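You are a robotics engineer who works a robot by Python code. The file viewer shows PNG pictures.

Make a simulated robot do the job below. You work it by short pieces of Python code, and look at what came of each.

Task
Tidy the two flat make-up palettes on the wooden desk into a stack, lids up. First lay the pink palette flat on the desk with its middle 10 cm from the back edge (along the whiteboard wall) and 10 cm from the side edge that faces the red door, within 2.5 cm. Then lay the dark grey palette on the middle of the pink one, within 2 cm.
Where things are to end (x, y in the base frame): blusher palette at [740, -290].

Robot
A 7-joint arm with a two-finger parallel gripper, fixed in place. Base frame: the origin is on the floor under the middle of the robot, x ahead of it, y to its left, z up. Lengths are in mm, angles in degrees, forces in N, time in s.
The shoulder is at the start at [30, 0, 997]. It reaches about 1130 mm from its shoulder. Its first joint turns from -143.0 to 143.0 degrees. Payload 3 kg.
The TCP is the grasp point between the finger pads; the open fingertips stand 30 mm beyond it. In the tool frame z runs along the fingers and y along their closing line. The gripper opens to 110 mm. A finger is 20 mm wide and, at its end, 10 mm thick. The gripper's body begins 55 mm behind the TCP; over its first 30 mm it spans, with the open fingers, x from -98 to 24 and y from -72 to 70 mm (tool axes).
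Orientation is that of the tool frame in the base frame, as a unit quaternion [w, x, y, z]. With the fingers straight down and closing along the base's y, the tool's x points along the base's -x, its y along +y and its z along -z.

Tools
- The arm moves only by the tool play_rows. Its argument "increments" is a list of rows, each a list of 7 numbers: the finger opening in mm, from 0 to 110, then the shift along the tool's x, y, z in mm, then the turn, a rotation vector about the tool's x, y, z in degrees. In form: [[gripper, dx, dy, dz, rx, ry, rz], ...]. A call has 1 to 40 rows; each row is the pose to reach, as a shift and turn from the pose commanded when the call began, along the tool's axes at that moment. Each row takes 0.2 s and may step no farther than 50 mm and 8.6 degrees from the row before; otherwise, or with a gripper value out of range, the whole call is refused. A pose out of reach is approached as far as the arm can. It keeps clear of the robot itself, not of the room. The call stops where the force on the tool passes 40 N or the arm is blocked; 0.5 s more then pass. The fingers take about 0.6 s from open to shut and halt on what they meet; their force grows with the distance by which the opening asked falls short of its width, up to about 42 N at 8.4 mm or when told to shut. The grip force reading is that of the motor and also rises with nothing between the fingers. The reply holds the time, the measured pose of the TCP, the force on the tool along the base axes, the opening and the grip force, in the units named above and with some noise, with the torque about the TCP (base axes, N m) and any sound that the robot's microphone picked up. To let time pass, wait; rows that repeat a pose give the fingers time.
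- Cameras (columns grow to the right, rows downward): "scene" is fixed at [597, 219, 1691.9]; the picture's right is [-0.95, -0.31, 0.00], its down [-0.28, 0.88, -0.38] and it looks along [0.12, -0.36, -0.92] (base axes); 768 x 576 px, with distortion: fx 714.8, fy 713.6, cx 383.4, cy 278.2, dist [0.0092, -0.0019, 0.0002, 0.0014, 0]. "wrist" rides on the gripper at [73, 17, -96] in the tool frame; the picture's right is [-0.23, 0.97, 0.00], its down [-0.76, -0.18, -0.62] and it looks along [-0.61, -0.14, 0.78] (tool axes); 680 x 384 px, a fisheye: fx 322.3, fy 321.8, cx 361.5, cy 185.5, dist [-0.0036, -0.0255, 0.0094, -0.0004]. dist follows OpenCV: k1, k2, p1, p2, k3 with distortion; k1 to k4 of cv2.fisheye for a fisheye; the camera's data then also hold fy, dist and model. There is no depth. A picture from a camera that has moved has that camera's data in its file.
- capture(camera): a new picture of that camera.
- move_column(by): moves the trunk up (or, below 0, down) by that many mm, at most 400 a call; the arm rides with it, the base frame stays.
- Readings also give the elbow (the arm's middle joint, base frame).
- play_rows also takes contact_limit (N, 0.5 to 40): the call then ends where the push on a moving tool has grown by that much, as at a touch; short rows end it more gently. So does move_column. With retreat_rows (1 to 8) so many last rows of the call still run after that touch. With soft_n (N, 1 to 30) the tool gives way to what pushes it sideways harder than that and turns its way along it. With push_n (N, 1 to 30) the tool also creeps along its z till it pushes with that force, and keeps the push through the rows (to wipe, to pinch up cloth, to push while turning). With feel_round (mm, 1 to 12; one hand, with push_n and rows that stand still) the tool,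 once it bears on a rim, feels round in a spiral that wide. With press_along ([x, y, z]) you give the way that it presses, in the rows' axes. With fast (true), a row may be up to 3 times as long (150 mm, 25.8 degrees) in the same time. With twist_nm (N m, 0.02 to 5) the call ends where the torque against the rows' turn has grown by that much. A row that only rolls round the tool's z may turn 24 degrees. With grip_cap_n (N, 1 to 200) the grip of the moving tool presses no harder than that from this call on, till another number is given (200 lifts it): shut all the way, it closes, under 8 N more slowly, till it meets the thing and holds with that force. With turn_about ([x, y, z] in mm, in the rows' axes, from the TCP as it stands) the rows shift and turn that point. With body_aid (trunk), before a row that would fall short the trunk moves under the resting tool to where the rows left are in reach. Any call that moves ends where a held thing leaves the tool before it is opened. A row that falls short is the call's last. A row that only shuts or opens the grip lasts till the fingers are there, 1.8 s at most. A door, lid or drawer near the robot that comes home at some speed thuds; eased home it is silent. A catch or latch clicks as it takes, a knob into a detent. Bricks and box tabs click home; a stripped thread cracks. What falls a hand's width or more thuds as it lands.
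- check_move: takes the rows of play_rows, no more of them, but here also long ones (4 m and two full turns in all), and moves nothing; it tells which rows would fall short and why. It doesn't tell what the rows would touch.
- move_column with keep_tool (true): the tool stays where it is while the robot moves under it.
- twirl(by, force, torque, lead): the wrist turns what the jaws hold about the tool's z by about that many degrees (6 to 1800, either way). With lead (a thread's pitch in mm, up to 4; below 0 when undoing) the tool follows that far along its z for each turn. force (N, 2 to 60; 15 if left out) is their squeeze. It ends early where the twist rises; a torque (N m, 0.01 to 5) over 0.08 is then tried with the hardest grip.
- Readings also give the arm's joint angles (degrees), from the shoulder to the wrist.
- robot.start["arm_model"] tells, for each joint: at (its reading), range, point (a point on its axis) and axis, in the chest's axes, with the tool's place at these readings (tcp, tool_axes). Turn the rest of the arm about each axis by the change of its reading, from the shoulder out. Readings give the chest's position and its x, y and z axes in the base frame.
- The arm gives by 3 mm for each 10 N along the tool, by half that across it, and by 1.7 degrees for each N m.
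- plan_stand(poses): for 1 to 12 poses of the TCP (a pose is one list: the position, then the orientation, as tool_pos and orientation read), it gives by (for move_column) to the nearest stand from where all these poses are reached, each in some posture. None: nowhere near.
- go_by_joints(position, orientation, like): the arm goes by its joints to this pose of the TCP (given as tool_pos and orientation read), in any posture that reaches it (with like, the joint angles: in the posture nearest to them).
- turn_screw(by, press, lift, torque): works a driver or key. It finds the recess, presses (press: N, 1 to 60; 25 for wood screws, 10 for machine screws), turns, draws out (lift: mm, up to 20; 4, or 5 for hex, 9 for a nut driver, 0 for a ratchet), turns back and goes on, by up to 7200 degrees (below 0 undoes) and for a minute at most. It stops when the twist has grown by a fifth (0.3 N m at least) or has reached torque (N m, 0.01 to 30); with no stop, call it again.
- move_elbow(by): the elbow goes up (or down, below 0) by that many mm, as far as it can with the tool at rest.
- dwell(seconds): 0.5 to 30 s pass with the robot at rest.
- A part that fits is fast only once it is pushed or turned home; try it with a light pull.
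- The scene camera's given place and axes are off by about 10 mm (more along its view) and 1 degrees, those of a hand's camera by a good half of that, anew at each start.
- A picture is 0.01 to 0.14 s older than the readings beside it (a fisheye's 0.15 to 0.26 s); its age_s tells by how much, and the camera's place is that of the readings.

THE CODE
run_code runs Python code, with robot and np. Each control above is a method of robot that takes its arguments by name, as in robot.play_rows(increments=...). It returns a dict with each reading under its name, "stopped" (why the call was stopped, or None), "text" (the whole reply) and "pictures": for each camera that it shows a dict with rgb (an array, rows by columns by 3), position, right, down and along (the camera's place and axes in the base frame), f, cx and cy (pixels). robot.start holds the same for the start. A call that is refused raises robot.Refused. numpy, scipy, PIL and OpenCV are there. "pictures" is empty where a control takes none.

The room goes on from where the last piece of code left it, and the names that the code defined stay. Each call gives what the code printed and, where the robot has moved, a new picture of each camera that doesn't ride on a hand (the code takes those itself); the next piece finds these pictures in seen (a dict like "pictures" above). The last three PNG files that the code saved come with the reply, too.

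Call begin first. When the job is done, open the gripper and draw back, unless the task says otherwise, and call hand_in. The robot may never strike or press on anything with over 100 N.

Request:
begin()

```text
The code runs in /workdir/runs/start0.
time: 0.0
tool_pos: [552.1, -13.8, 959.9]
orientation: [0.0, 0.001, 1.0, 0.0]
contact_force: [0.4, 0.6, 0.7]
ft_torque: [-0.02, 0.01, 0.04]
finger_gap: 109.9
gripper_force: 0.2
joint angles: [-0.2, 12.7, 2.3, 25.1, -5.5, 13.8, 1.4]
elbow: [410.8, -18.4, 1393.6]
trunk travel left (down, up): [-375.0, 115.0]
chest position: [1.5, 0.8, 1079.9]
chest axes: [[1.0, 0.0002, -0.0006], [-0.0002, 1.0, 0.0], [0.0006, 0.0, 1.0]]
at 0 s; pictures: scene
```

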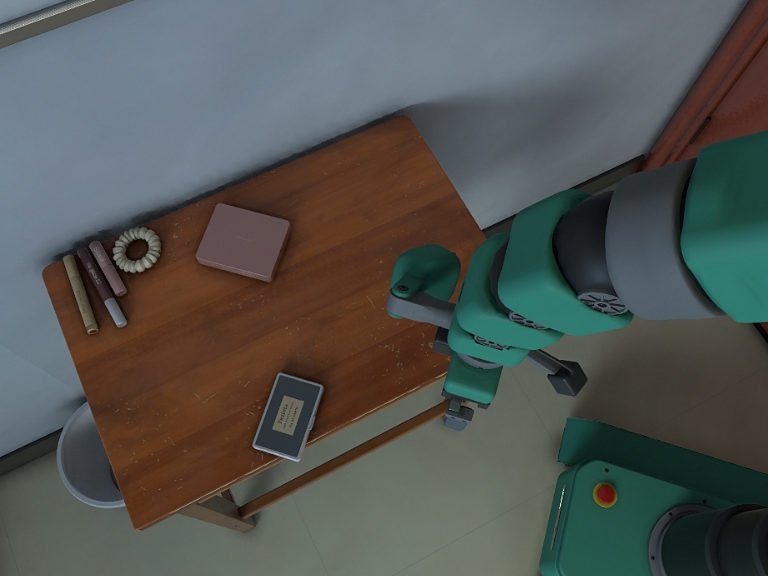

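```python
import cv2, json
from PIL import Image
def show(d,ind=0):
    for k,v in d.items():
        if k=='pictures':
            for c,p in v.items():
                print(c,{a:(b if a!='rgb' else b.shape) for a,b in p.items()})
        else: print(k,':',v)
show(robot.start)
r=robot.capture(camera='wrist'); show(r)
Image.fromarray(r['pictures']['wrist']['rgb']).resize((1360,768),Image.LANCZOS).save('w0.png')
s=robot.capture(camera='scene')
S0=s['pictures']['scene']
Image.fromarray(S0['rgb']).resize((1536,1152),Image.LANCZOS).save('s0.png')
```

```text
stopped : None
text : time: 0.0
tool_pos: [552.1, -13.8, 959.9]
orientation: [0.0, 0.001, 1.0, 0.0]
contact_force: [0.4, 0.6, 0.7]
ft_torque: [-0.02, 0.01, 0.04]
finger_gap: 109.9
gripper_force: 0.2
joint angles: [-0.2, 12.7, 2.3, 25.1, -5.5, 13.8, 1.4]
elbow: [410.8, -18.4, 1393.6]
trunk travel left (down, up): [-375.0, 115.0]
chest position: [1.5, 0.8, 1079.9]
chest axes: [[1.0, 0.0002, -0.0006], [-0.0002, 1.0, 0.0], [0.0006, 0.0, 1.0]]
time : 0.0
tool_pos : [552.1, -13.8, 959.9]
orientation : [0.0, 0.001, 1.0, 0.0]
contact_force : [0.4, 0.6, 0.7]
ft_torque : [-0.02, 0.01, 0.04]
finger_gap : 109.9
gripper_force : 0.2
joint angles : [-0.2, 12.7, 2.3, 25.1, -5.5, 13.8, 1.4]
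elbow : [410.8, -18.4, 1393.6]
trunk travel left (down, up) : [-375.0, 115.0]
chest position : [1.5, 0.8, 1079.9]
chest axes : [[1.0, 0.0002, -0.0006], [-0.0002, 1.0, 0.0], [0.0006, 0.0, 1.0]]
scene {'position': array([ 597. ,  219. , 1691.9]), 'right': array([-0.9515, -0.3076,  0.    ]), 'down': array([-0.2842,  0.8792, -0.3823]), 'along': array([ 0.1176, -0.3637, -0.9241]), 'f': 714.8, 'cx': 383.4, 'cy': 278.2, 'fy': 713.6, 'dist': array([ 0.0092, -0.0019,  0.0002,  0.0014,  0.    ]), 'model': 'radial', 'age_s': 0.076, 'rgb': (576, 768, 3)}
wrist {'position': array([ 480.8,    3. , 1054.9]), 'right': array([2.271e-01, 9.738e-01, 2.000e-04]), 'down': array([ 0.7621, -0.1778,  0.6226]), 'along': array([ 0.6063, -0.1413, -0.7826]), 'f': 322.3, 'cx': 361.5, 'cy': 185.5, 'fy': 321.8, 'dist': array([-0.0036, -0.0255,  0.0094, -0.0004]), 'model': 'fisheye', 'age_s': 0.167, 'rgb': (384, 680, 3)}
arm_model : {'at': [-0.19, 12.7, 2.31, 25.12, -5.5, 13.82, 1.44], 'range': [[-141.0, 141.0], [-24.0, 37.0], [-36.0, 36.0], [-17.0, 37.0], [-164.0, 164.0], [-39.0, 39.0], [-172.0, 172.0]], 'point': [[29.4, 0.0, -83.5], [75.9, 0.2, 136.8], [164.7, -2.5, 250.0], [410.9, -17.9, 312.2], [458.6, -16.7, 258.3], [551.1, -14.3, 77.4], [551.1, -14.3, 17.4]], 'axis': [[0.0006, 0.0, -1.0], [-0.0099, 3.0, 0.0], [1.5746, 0.0052, -1.2331], [0.1859, 3.9876, 0.2542], [0.6624, 0.0169, -0.7489], [-0.0761, 2.999, 0.0002], [0.0007, 0.0001, -1.0]], 'slides': [False, False, False, False, False, False, False], 'tcp': [551.2, -14.3, -117.6], 'tool_axes': [[-1.0, -0.0002, -0.0007], [-0.0002, 1.0, 0.0001], [0.0007, 0.0001, -1.0]]}
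stopped : None
text : taken
taken : 
wrist {'position': array([ 480.8,    3. , 1054.9]), 'right': array([2.271e-01, 9.738e-01, 2.000e-04]), 'down': array([ 0.7621, -0.1778,  0.6226]), 'along': array([ 0.6063, -0.1413, -0.7826]), 'f': 322.3, 'cx': 361.5, 'cy': 185.5, 'fy': 321.8, 'dist': array([-0.0036, -0.0255,  0.0094, -0.0004]), 'model': 'fisheye', 'age_s': 0.167, 'rgb': (384, 680, 3)}
at 0 s; pictures: w0.png, s0.png
```

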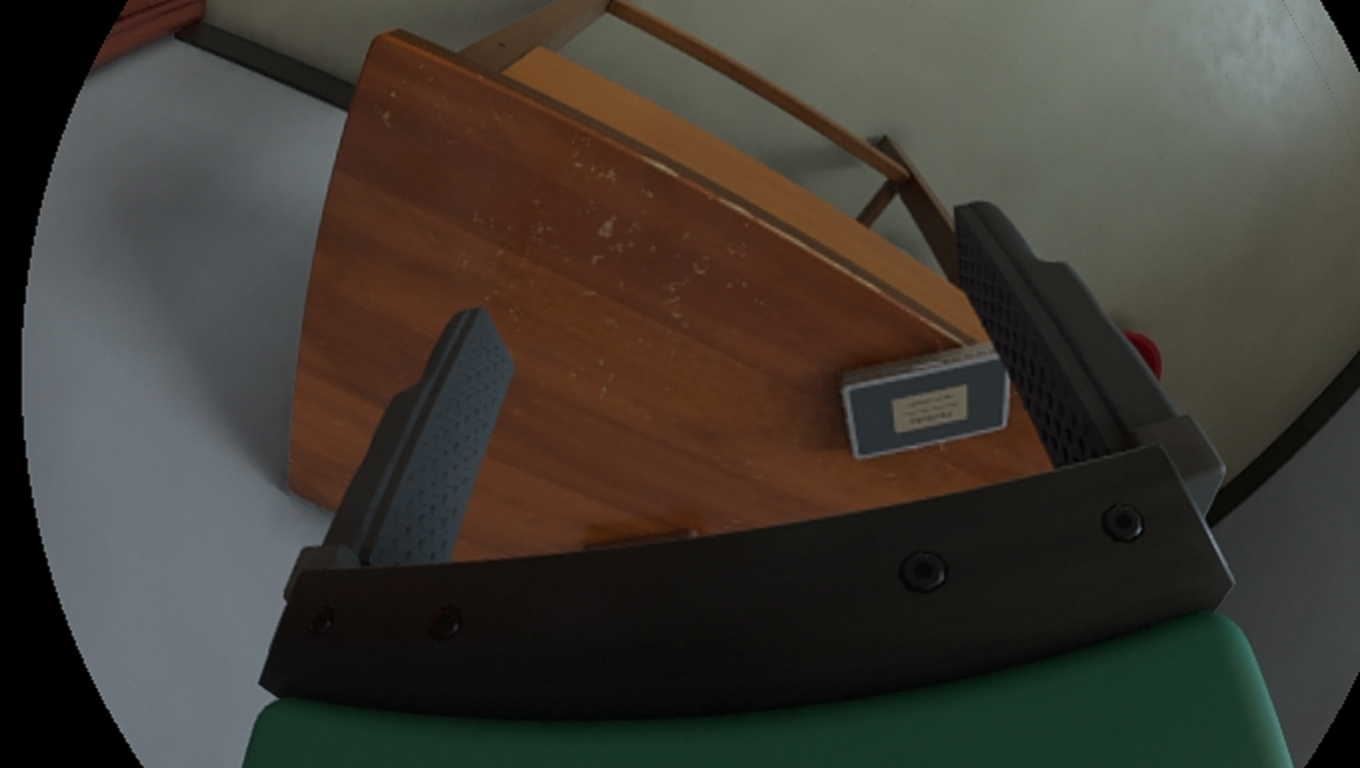

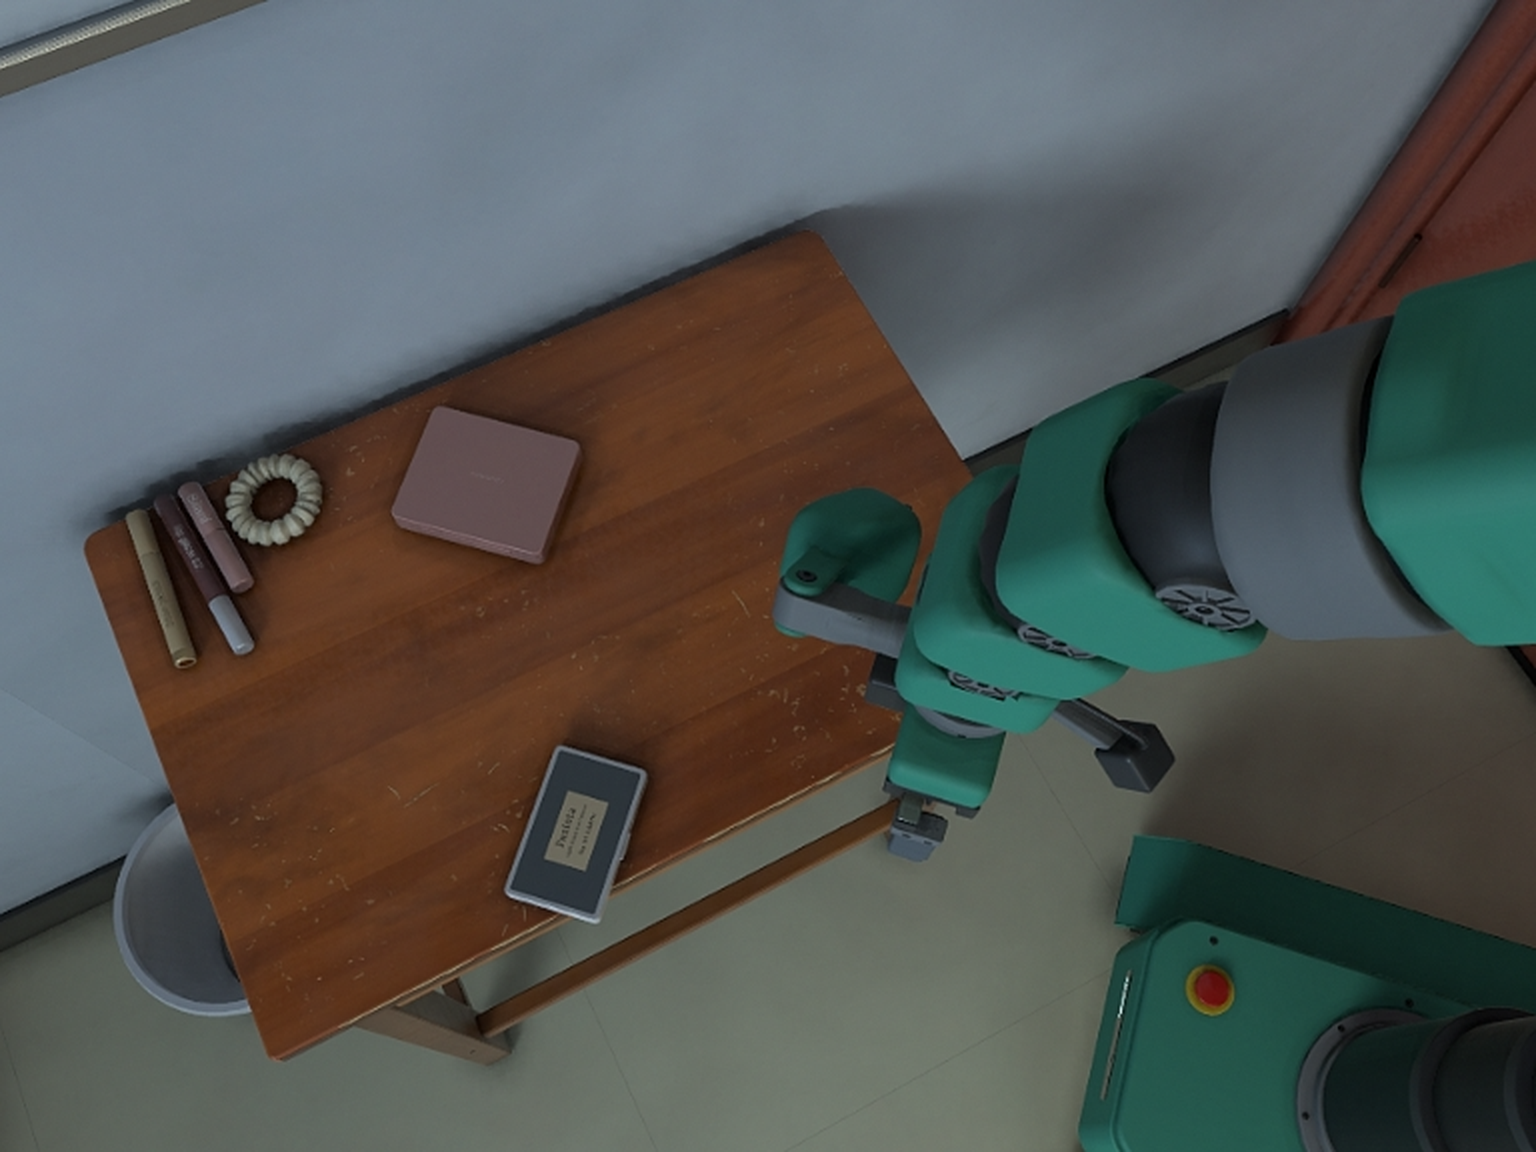

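```python
W0=r['pictures']['wrist']
def Kof(p): return np.array([[p['f'],0,p['cx']],[0,p['fy'],p['cy']],[0,0,1.]])
def Rof(p): return np.array([p['right'],p['down'],p['along']]).T
def ray(p,u,v):
    pt=np.array([[[u,v]]],float)
    if p['model']=='fisheye': n=cv2.fisheye.undistortPoints(pt,Kof(p),np.array(p['dist'],float))[0,0]
    else: n=cv2.undistortPoints(pt,Kof(p),np.array(p['dist'],float))[0,0]
    d=Rof(p)@np.array([n[0],n[1],1]); return np.array(p['position'],float),d/np.linalg.norm(d)
def onz(p,u,v,z):
    o,d=ray(p,u,v); return o+d*(z-o[2])/d[2]
def proj(p,X):
    X=np.atleast_2d(np.array(X,float)); c=(X-p['position'])@Rof(p)
    if p['model']=='fisheye': q,_=cv2.fisheye.projectPoints(c.reshape(-1,1,3),np.zeros(3),np.zeros(3),Kof(p),np.array(p['dist'],float))
    else: q,_=cv2.projectPoints(c,np.zeros(3),np.zeros(3),Kof(p),np.array(p['dist'],float))
    return q.reshape(-1,2)
def tri(*obs):
    A=np.zeros((3,3));b=np.zeros(3);rs=[]
    for p,u,v in obs:
        o,d=ray(p,u,v);M=np.eye(3)-np.outer(d,d);A+=M;b+=M@o;rs.append((o,M))
    X=np.linalg.solve(A,b); return X.round(1),[round(float(np.linalg.norm(M@(X-o))),1) for o,M in rs]
h=lambda u,v:((u+.5)/2-.5,(v+.5)/2-.5)
print(tri((S0,*h(646,770)),(W0,*h(843,385))))
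print(tri((S0,*h(558,746)),(W0,*h(857,459))))
print(tri((S0,*h(505,893)),(W0,*h(1008,428))))
print(tri((S0,*h(815,228)),(W0,*h(288,488))))
for z in (720,750):
  print(z)
  for n,(u,v) in dict(dBR=(818,226),dBL=(80,540),dFL=(275,1062),p1=(437,405),p2=(583,442),p3=(543,555),p4=(390,513),g1=(558,745),g2=(648,770),g3=(598,922),g4=(503,893)).items():
    print(n,onz(S0,*h(u,v),z).round(1))
def crop(p,box,k,name):
    im=Image.fromarray(p['rgb']).crop(box); im=im.resize((im.width*k,im.height*k),Image.BICUBIC); im.save(name)
crop(S0,(180,185,310,295),8,'a.png');crop(S0,(230,360,350,475),8,'b.png')
```

```text
(array([747.8,  19. , 745.4]), [1.0, 1.0])
(array([808.9,  22.3, 753.4]), [2.1, 2.1])
(array([804.1, 127.3, 757.7]), [0.8, 0.8])
(array([ 758.3, -436.9,  755.9]), [12.5, 12.5])
720
dBR [ 771.3 -453.7  720. ]
dBL [1208.3  -20.1  720. ]
dFL [913.3 267.5 720. ]
p1 [1001.6 -205.9  720. ]
p2 [ 883.4 -210.6  720. ]
p3 [ 878.3 -114.2  720. ]
p4 [ 999.2 -110.7  720. ]
g1 [815.9  16.8 720. ]
g2 [750.1  14.2 720. ]
g3 [747.  121.5 720. ]
g4 [814.2 123.3 720. ]
750
dBR [ 765.9 -433.   750. ]
dBL [1189.5  -12.8  750. ]
dFL [903.5 266.  750. ]
p1 [ 989.2 -192.8  750. ]
p2 [ 874.5 -197.3  750. ]
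p3 [ 869.6 -103.9  750. ]
p4 [ 986.8 -100.6  750. ]
g1 [809.2  23.  750. ]
g2 [745.4  20.5 750. ]
g3 [742.3 124.5 750. ]
g4 [807.5 126.2 750. ]
at 0 s; pictures: a.png, b.png
```

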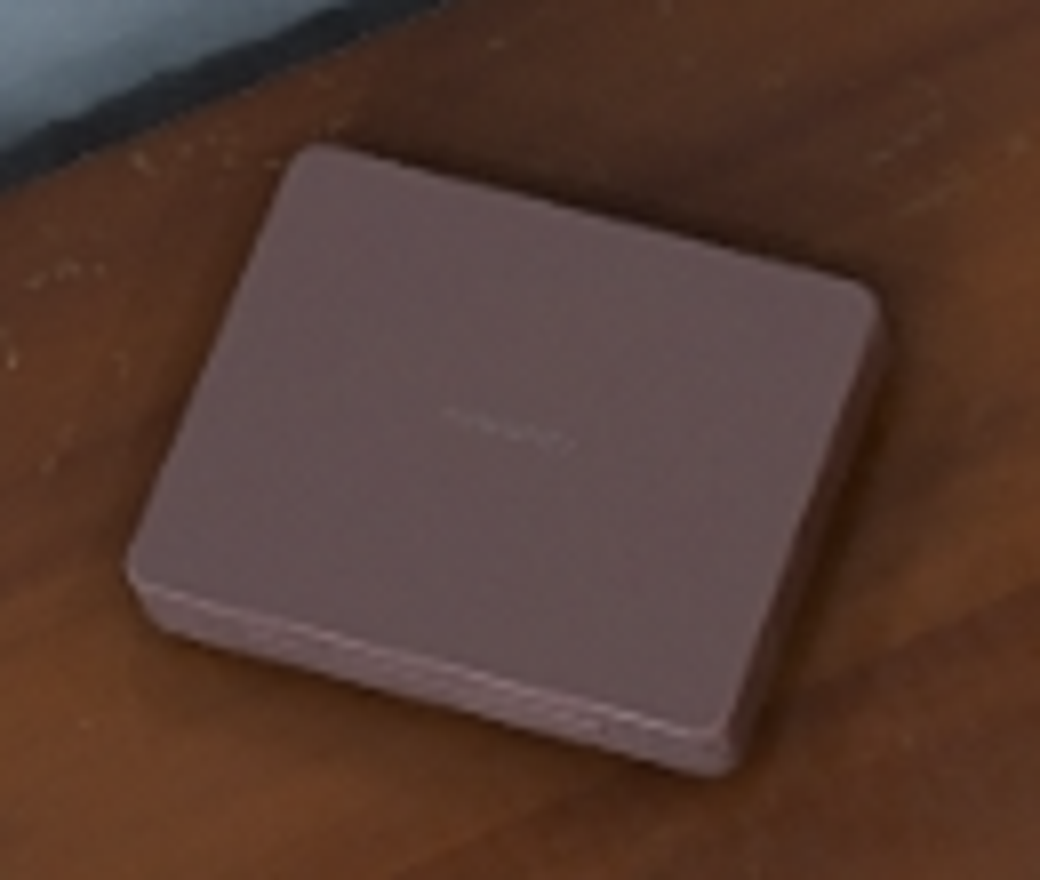

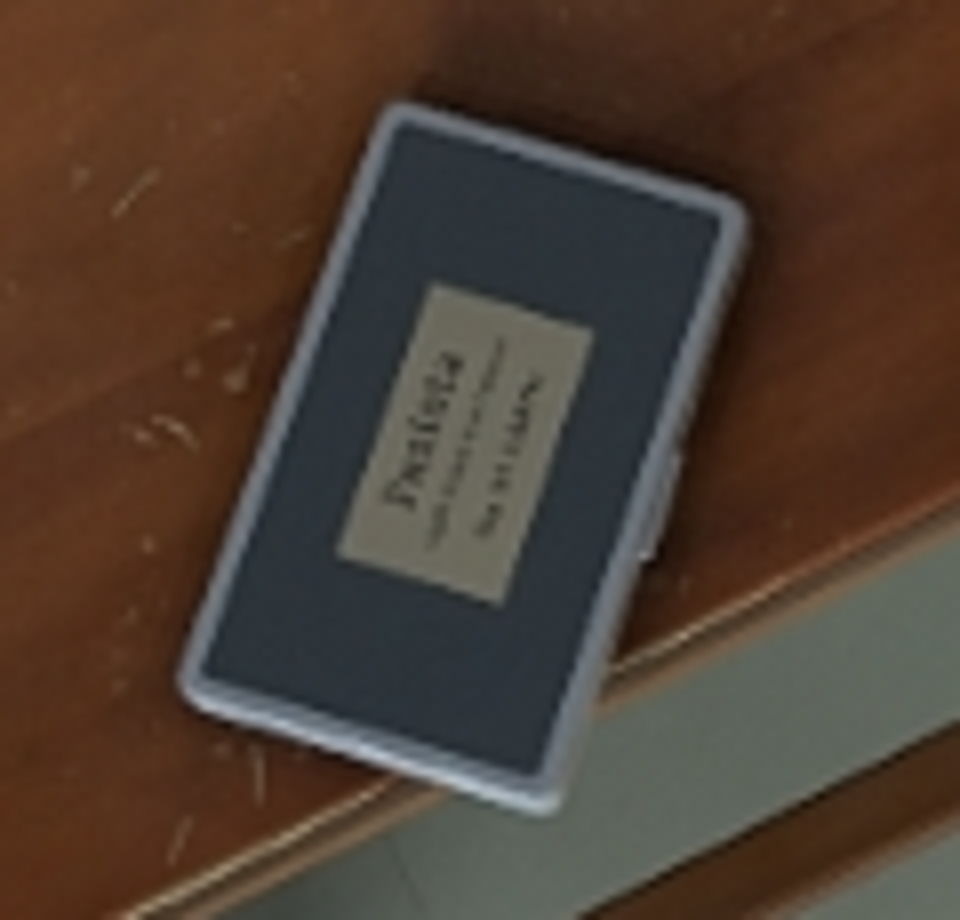

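```python
from scipy.spatial.transform import Rotation as Rot
def q2R(q): return Rot.from_quat([q[1],q[2],q[3],q[0]]).as_matrix()
def R2q(R):
    q=Rot.from_matrix(R).as_quat(); return [float(q[3]),float(q[0]),float(q[1]),float(q[2])]
RD=np.diag([-1.,1,-1])
def Rz(a): return Rot.from_euler('z',a,degrees=True).as_matrix()
def Ry(a): return Rot.from_euler('y',a,degrees=True).as_matrix()
def Rx(a): return Rot.from_euler('x',a,degrees=True).as_matrix()
def down(yaw,pitch=0): return Rz(yaw)@RD@Ry(pitch)
cur=dict(p=np.array([552.1,-13.8,959.9]),R=q2R([0,0.001,1,0]),g=110.)
last=robot.start
def rows_to(p,R,g=None,step=30,astep=6):
    g=cur['g'] if g is None else g
    d=cur['R'].T@(np.array(p,float)-cur['p']); rv=Rot.from_matrix(cur['R'].T@R).as_rotvec(degrees=True)
    n=int(max(1,np.ceil(np.linalg.norm(d)/step),np.ceil(np.linalg.norm(rv)/astep)))
    return [[float(g),*map(float,d*i/n),*map(float,rv*i/n)] for i in range(1,n+1)]
def brief(r):
    print({k:r.get(k) for k in ('stopped','tool_pos','orientation','contact_force','ft_torque','finger_gap','gripper_force','joint angles','elbow')})
def sync(r):
    cur['p']=np.array(r['tool_pos'],float);cur['R']=q2R(r['orientation'])
def move(p,R=None,g=None,step=30,astep=6,hold=1,v=True,**kw):
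    global last
    R=cur['R'] if R is None else R
    rows=rows_to(p,R,g,step,astep); rows+= [rows[-1]]*hold
    assert len(rows)<=40,len(rows)
    r=robot.play_rows(increments=rows,**kw); last=r
    if g is not None: cur['g']=g
    if r['stopped'] or np.linalg.norm(np.array(r['tool_pos'])-p)>4:
        sync(r); print('!!',r['text'])
    else:
        cur['p']=np.array(p,float);cur['R']=R
        if v: brief(r)
    return r
def chk(*poses):
    rows=[]
    for p,R in poses:
        rows.append([cur['g'],*map(float,cur['R'].T@(np.array(p,float)-cur['p'])),*map(float,Rot.from_matrix(cur['R'].T@R).as_rotvec(degrees=True))])
    print(robot.check_move(increments=rows)['text'])
chk(([800,-100,950],down(0)),([900,-150,850],down(0)),([900,-150,770],down(0)))
chk(([700,-100,950],down(90)),([800,-100,950],down(170)),([900,-150,850],down(179)),([900,-150,770],down(179)))
chk(([700,-100,950],down(-90)),([800,-100,950],down(-170)),([900,-150,850],down(-179)),([900,-150,770],down(-179)))
# wall plane intersections
n=np.array([-0.704,0.710,0]);c=np.array([766,-433,0])-15*n
for uv in [(0,97),(268,0),(0,50),(1290,312),(970,460)]:
    o,d=ray(S0,*h(*uv)); t=((c-o)@n)/(d@n); print(uv,(o+t*d).round())
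crop(S0,(370,220,620,450),5,'a.png')
```

```text
would fall short: row 1, 2, 3 (row 1: the arm can't take that pose from this posture; short by 7.0 mm and 0.0 degrees; no clear posture reaches the last pose from here; with body_aid the robot looks for a place from which the rows are in reach)
would fall short: row 2, 3, 4 (row 2: joint 7 at its end (1 is at the shoulder); short by 6.0 mm and 4.0 degrees; no clear posture reaches the last pose from here; with body_aid the robot looks for a place from which the rows are in reach)
would fall short: row 2, 3, 4 (row 2: the arm can't take that pose from this posture; short by 6.0 mm and 4.0 degrees; no clear posture reaches the last pose from here; with body_aid the robot looks for a place from which the rows are in reach)
(0, 97) [1103. -120. 1128.]
(268, 0) [1005. -217. 1128.]
(0, 50) [1094. -129. 1154.]
(1290, 312) [ 258. -958.   78.]
(970, 460) [ 601. -618.   82.]
at 0 s; pictures: scene, a.png
```

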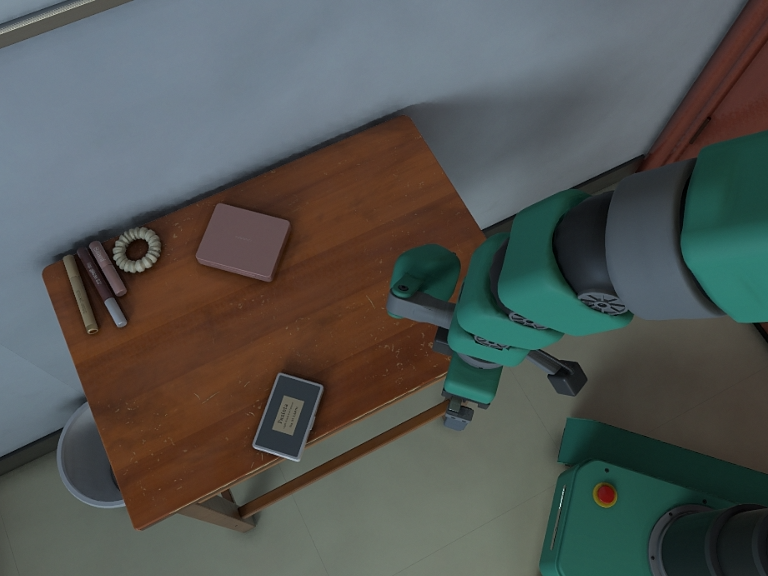

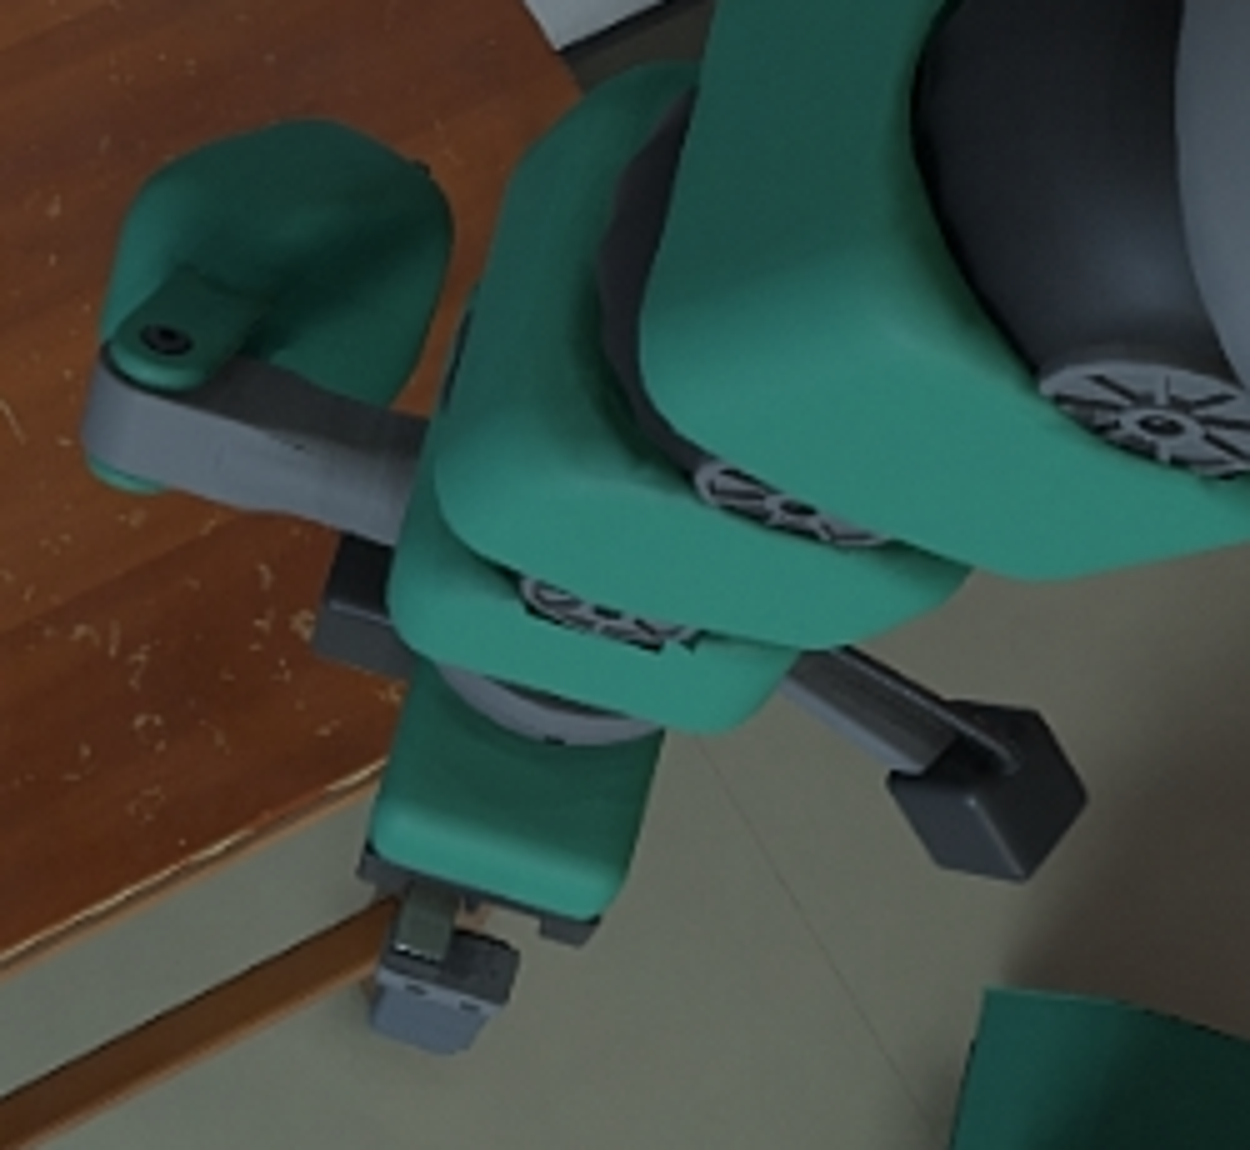

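```python
def ps(*poses):
    r=robot.plan_stand(poses=[[*map(float,p),*R2q(R)] for p,R in poses]); return r['text']
for p in ([930,-150,775],[900,-150,775],[880,-150,775],[850,-150,775],[800,-150,775],[775,75,775],[740,-290,775]):
    for pit in (0,-10,-20,-30):
        R=down(0,pit)
        print(p,pit,R[:,2].round(2),ps((p,R)))
```

```text
[930, -150, 775] 0 [ 0.  0. -1.] by: None
[930, -150, 775] -10 [ 0.17  0.   -0.98] by: None
[930, -150, 775] -20 [ 0.34  0.   -0.94] by: None
[930, -150, 775] -30 [ 0.5   0.   -0.87] by: None
[900, -150, 775] 0 [ 0.  0. -1.] by: None
[900, -150, 775] -10 [ 0.17  0.   -0.98] by: None
[900, -150, 775] -20 [ 0.34  0.   -0.94] by: None
[900, -150, 775] -30 [ 0.5   0.   -0.87] by: -100.0
[880, -150, 775] 0 [ 0.  0. -1.] by: None
[880, -150, 775] -10 [ 0.17  0.   -0.98] by: None
[880, -150, 775] -20 [ 0.34  0.   -0.94] by: None
[880, -150, 775] -30 [ 0.5   0.   -0.87] by: 0.0
[850, -150, 775] 0 [ 0.  0. -1.] by: None
[850, -150, 775] -10 [ 0.17  0.   -0.98] by: None
[850, -150, 775] -20 [ 0.34  0.   -0.94] by: 0.0
[850, -150, 775] -30 [ 0.5   0.   -0.87] by: 0.0
[800, -150, 775] 0 [ 0.  0. -1.] by: None
[800, -150, 775] -10 [ 0.17  0.   -0.98] by: 0.0
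[800, -150, 775] -20 [ 0.34  0.   -0.94] by: 0.0
[800, -150, 775] -30 [ 0.5   0.   -0.87] by: 0.0
[775, 75, 775] 0 [ 0.  0. -1.] by: 0.0
[775, 75, 775] -10 [ 0.17  0.   -0.98] by: 0.0
[775, 75, 775] -20 [ 0.34  0.   -0.94] by: 0.0
[775, 75, 775] -30 [ 0.5   0.   -0.87] by: 0.0
[740, -290, 775] 0 [ 0.  0. -1.] by: -100.0
[740, -290, 775] -10 [ 0.17  0.   -0.98] by: 0.0
[740, -290, 775] -20 [ 0.34  0.   -0.94] by: 0.0
[740, -290, 775] -30 [ 0.5   0.   -0.87] by: 0.0
at 0 s; pictures: scene
```

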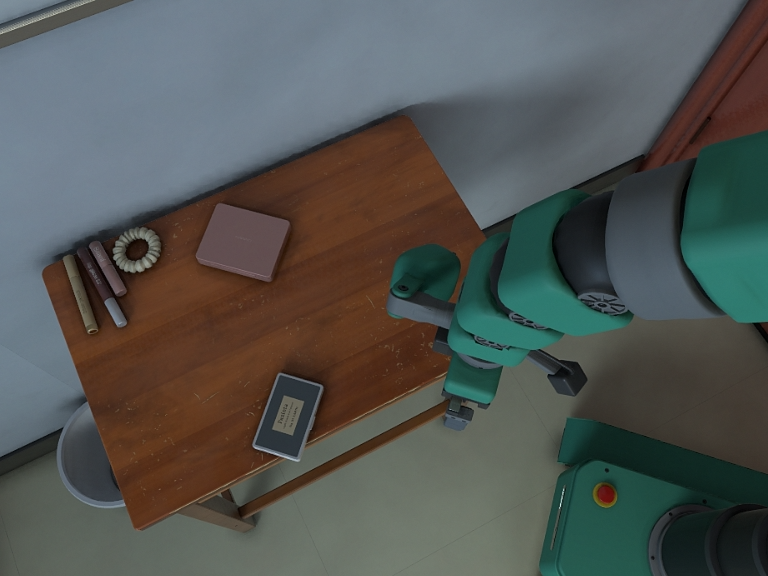

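```python
V={}
def snap(name,save=True):
    robot.dwell(seconds=0.5)
    p=robot.capture(camera='wrist')['pictures']['wrist']; s=robot.capture(camera='scene')['pictures']['scene']
    V[name]=dict(w=p,s=s,p=np.array(last['tool_pos']),R=q2R(last['orientation']))
    if save: Image.fromarray(p['rgb']).resize((1360,768),Image.BICUBIC).save(name+'.png')
    return p
chk(([700,-120,950],down(0)),([640,-260,950],down(-20)),([660,40,920],down(0)))
move([700,-120,950],down(0)); snap('v1')
move([620,-250,950],down(-20)); snap('v2')
move([680,50,920],down(0)); snap('v3')
```

```text
every row is in reach
{'stopped': None, 'tool_pos': [700.6, -120.5, 951.9], 'orientation': [0.0, 0.001, 1.0, 0.0], 'contact_force': [-0.3, -0.1, 0.1], 'ft_torque': [0.01, 0.02, 0.01], 'finger_gap': 109.9, 'gripper_force': 0.0, 'joint angles': [1.9, 20.7, 6.4, 12.1, -6.3, 23.0, -10.9], 'elbow': [499.9, -84.1, 1313.3]}
{'stopped': None, 'tool_pos': [620.2, -250.4, 952.8], 'orientation': [-0.001, 0.169, 0.986, 0.002], 'contact_force': [-0.2, -0.2, 0.0], 'ft_torque': [0.0, 0.02, -0.01], 'finger_gap': 109.9, 'gripper_force': 0.0, 'joint angles': [10.8, 18.3, 10.3, 15.6, -13.2, 20.5, -1.9], 'elbow': [443.1, -181.1, 1335.2]}
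{'stopped': None, 'tool_pos': [679.7, 48.6, 921.9], 'orientation': [-0.002, -0.001, 1.0, 0.002], 'contact_force': [-0.2, 0.6, -0.1], 'ft_torque': [0.02, -0.02, 0.01], 'finger_gap': 109.9, 'gripper_force': 0.1, 'joint angles': [-6.8, 19.8, 2.0, 15.5, -2.3, 19.6, 4.3], 'elbow': [494.3, 37.1, 1311.5]}
at 9 s; pictures: scene, v1.png, v2.png, v3.png
```

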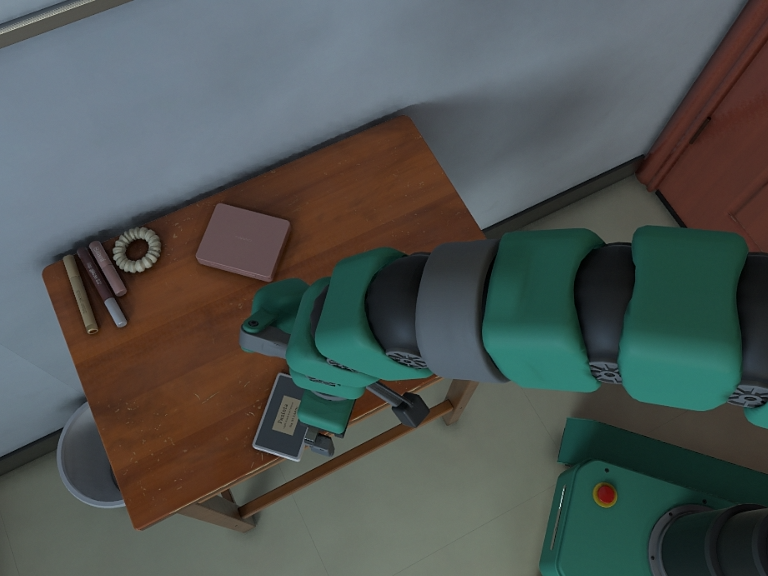

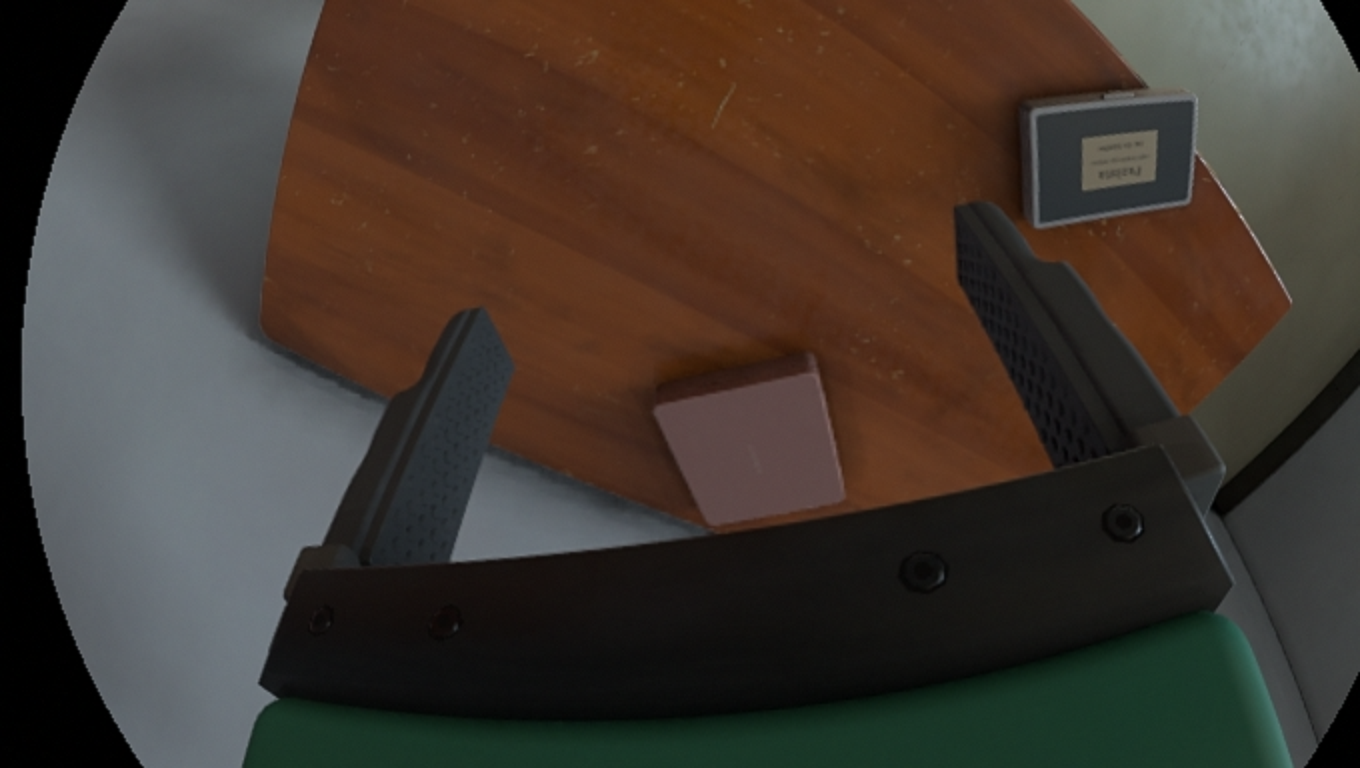

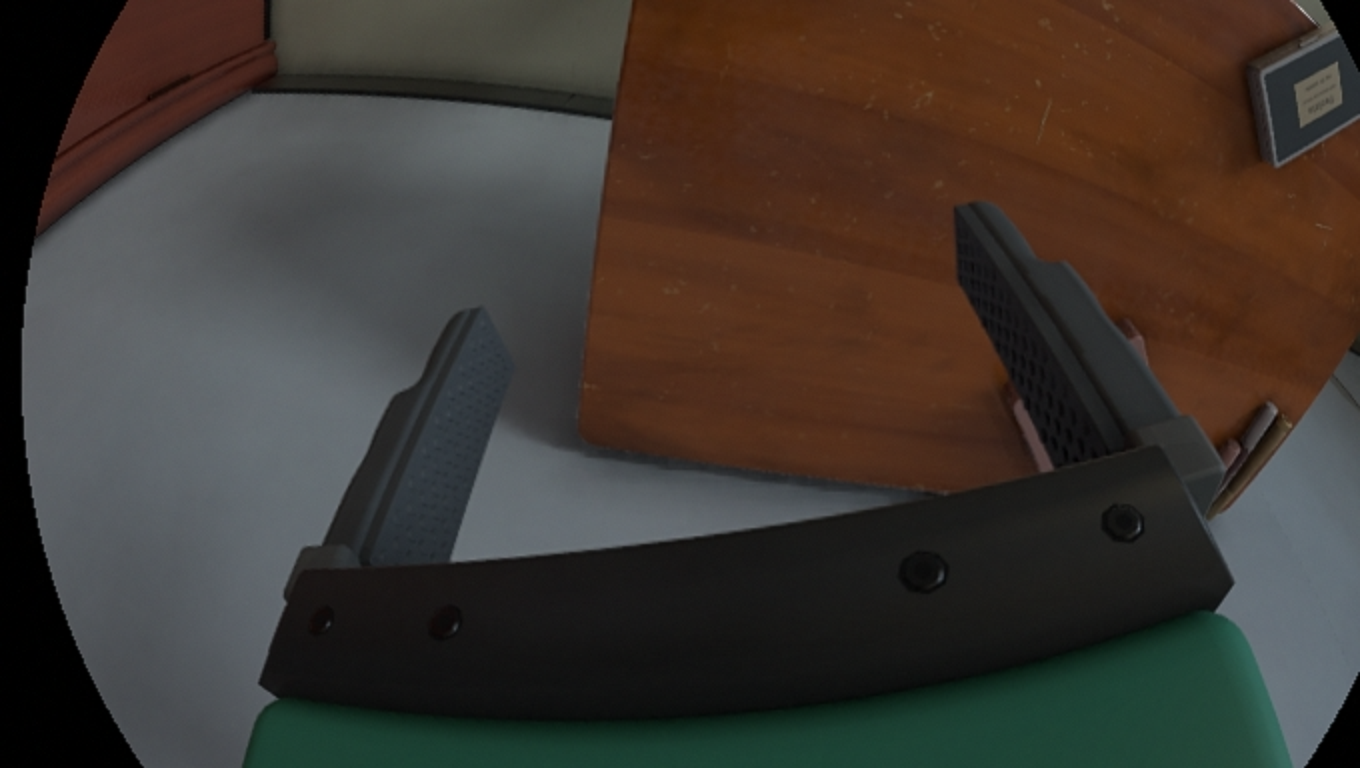

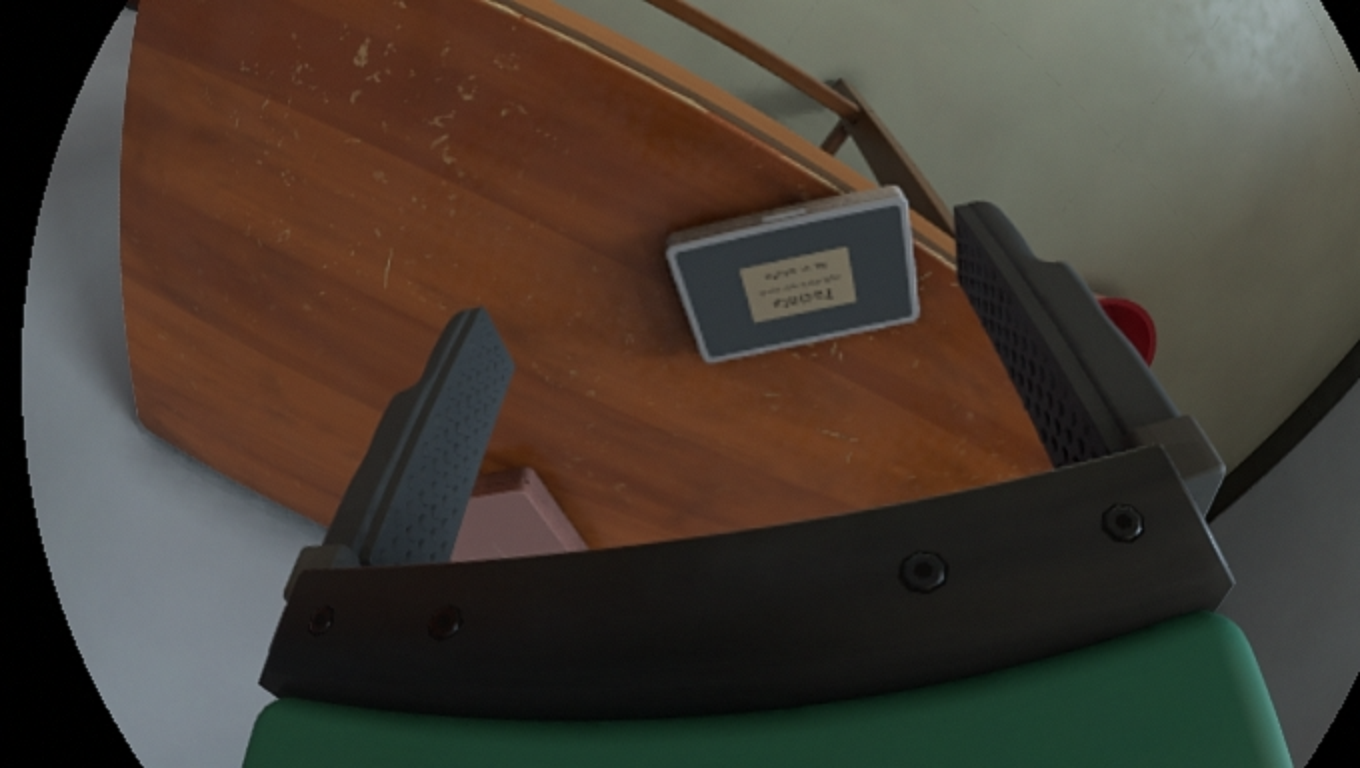

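```python
P=[([700,-20,880],down(-60)),([680,-180,880],down(20)),([680,-180,880],down(70)),([760,-130,860],down(0,-15))]
chk(*P)
for i,(p,R) in enumerate(P):
    move(p,R); snap('v%d'%(i+4))
```

```text
every row is in reach
{'stopped': None, 'tool_pos': [700.0, -20.5, 882.6], 'orientation': [-0.002, 0.5, 0.866, 0.0], 'contact_force': [-0.4, 0.2, -0.1], 'ft_torque': [0.0, 0.02, -0.01], 'finger_gap': 109.9, 'gripper_force': 0.0, 'joint angles': [-3.1, 22.1, 4.0, 13.7, -3.5, 19.7, 57.7], 'elbow': [516.3, -14.2, 1275.3]}
{'stopped': None, 'tool_pos': [679.4, -180.8, 882.2], 'orientation': [0.001, -0.178, 0.984, -0.001], 'contact_force': [-0.2, -0.3, 0.2], 'ft_torque': [-0.03, 0.03, 0.03], 'finger_gap': 109.9, 'gripper_force': 0.0, 'joint angles': [7.9, 22.2, 6.0, 13.3, -5.6, 19.9, -36.6], 'elbow': [497.5, -125.3, 1268.3]}
{'stopped': None, 'tool_pos': [679.5, -181.5, 882.8], 'orientation': [0.0, -0.574, 0.819, -0.001], 'contact_force': [0.4, -0.7, -0.3], 'ft_torque': [0.0, -0.02, 0.0], 'finger_gap': 109.9, 'gripper_force': 0.1, 'joint angles': [10.5, 22.3, 4.0, 13.4, -3.7, 19.8, -86.0], 'elbow': [499.0, -127.5, 1271.7]}
{'stopped': None, 'tool_pos': [761.0, -129.5, 861.5], 'orientation': [0.13, 0.0, 0.992, 0.002], 'contact_force': [0.1, 0.0, 0.1], 'ft_torque': [0.02, 0.02, -0.02], 'finger_gap': 109.9, 'gripper_force': 0.1, 'joint angles': [1.4, 23.6, 7.7, 12.7, -0.8, 14.4, -16.1], 'elbow': [515.8, -90.0, 1239.5]}
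at 21 s; pictures: scene, v5.png, v6.png, v7.png
```

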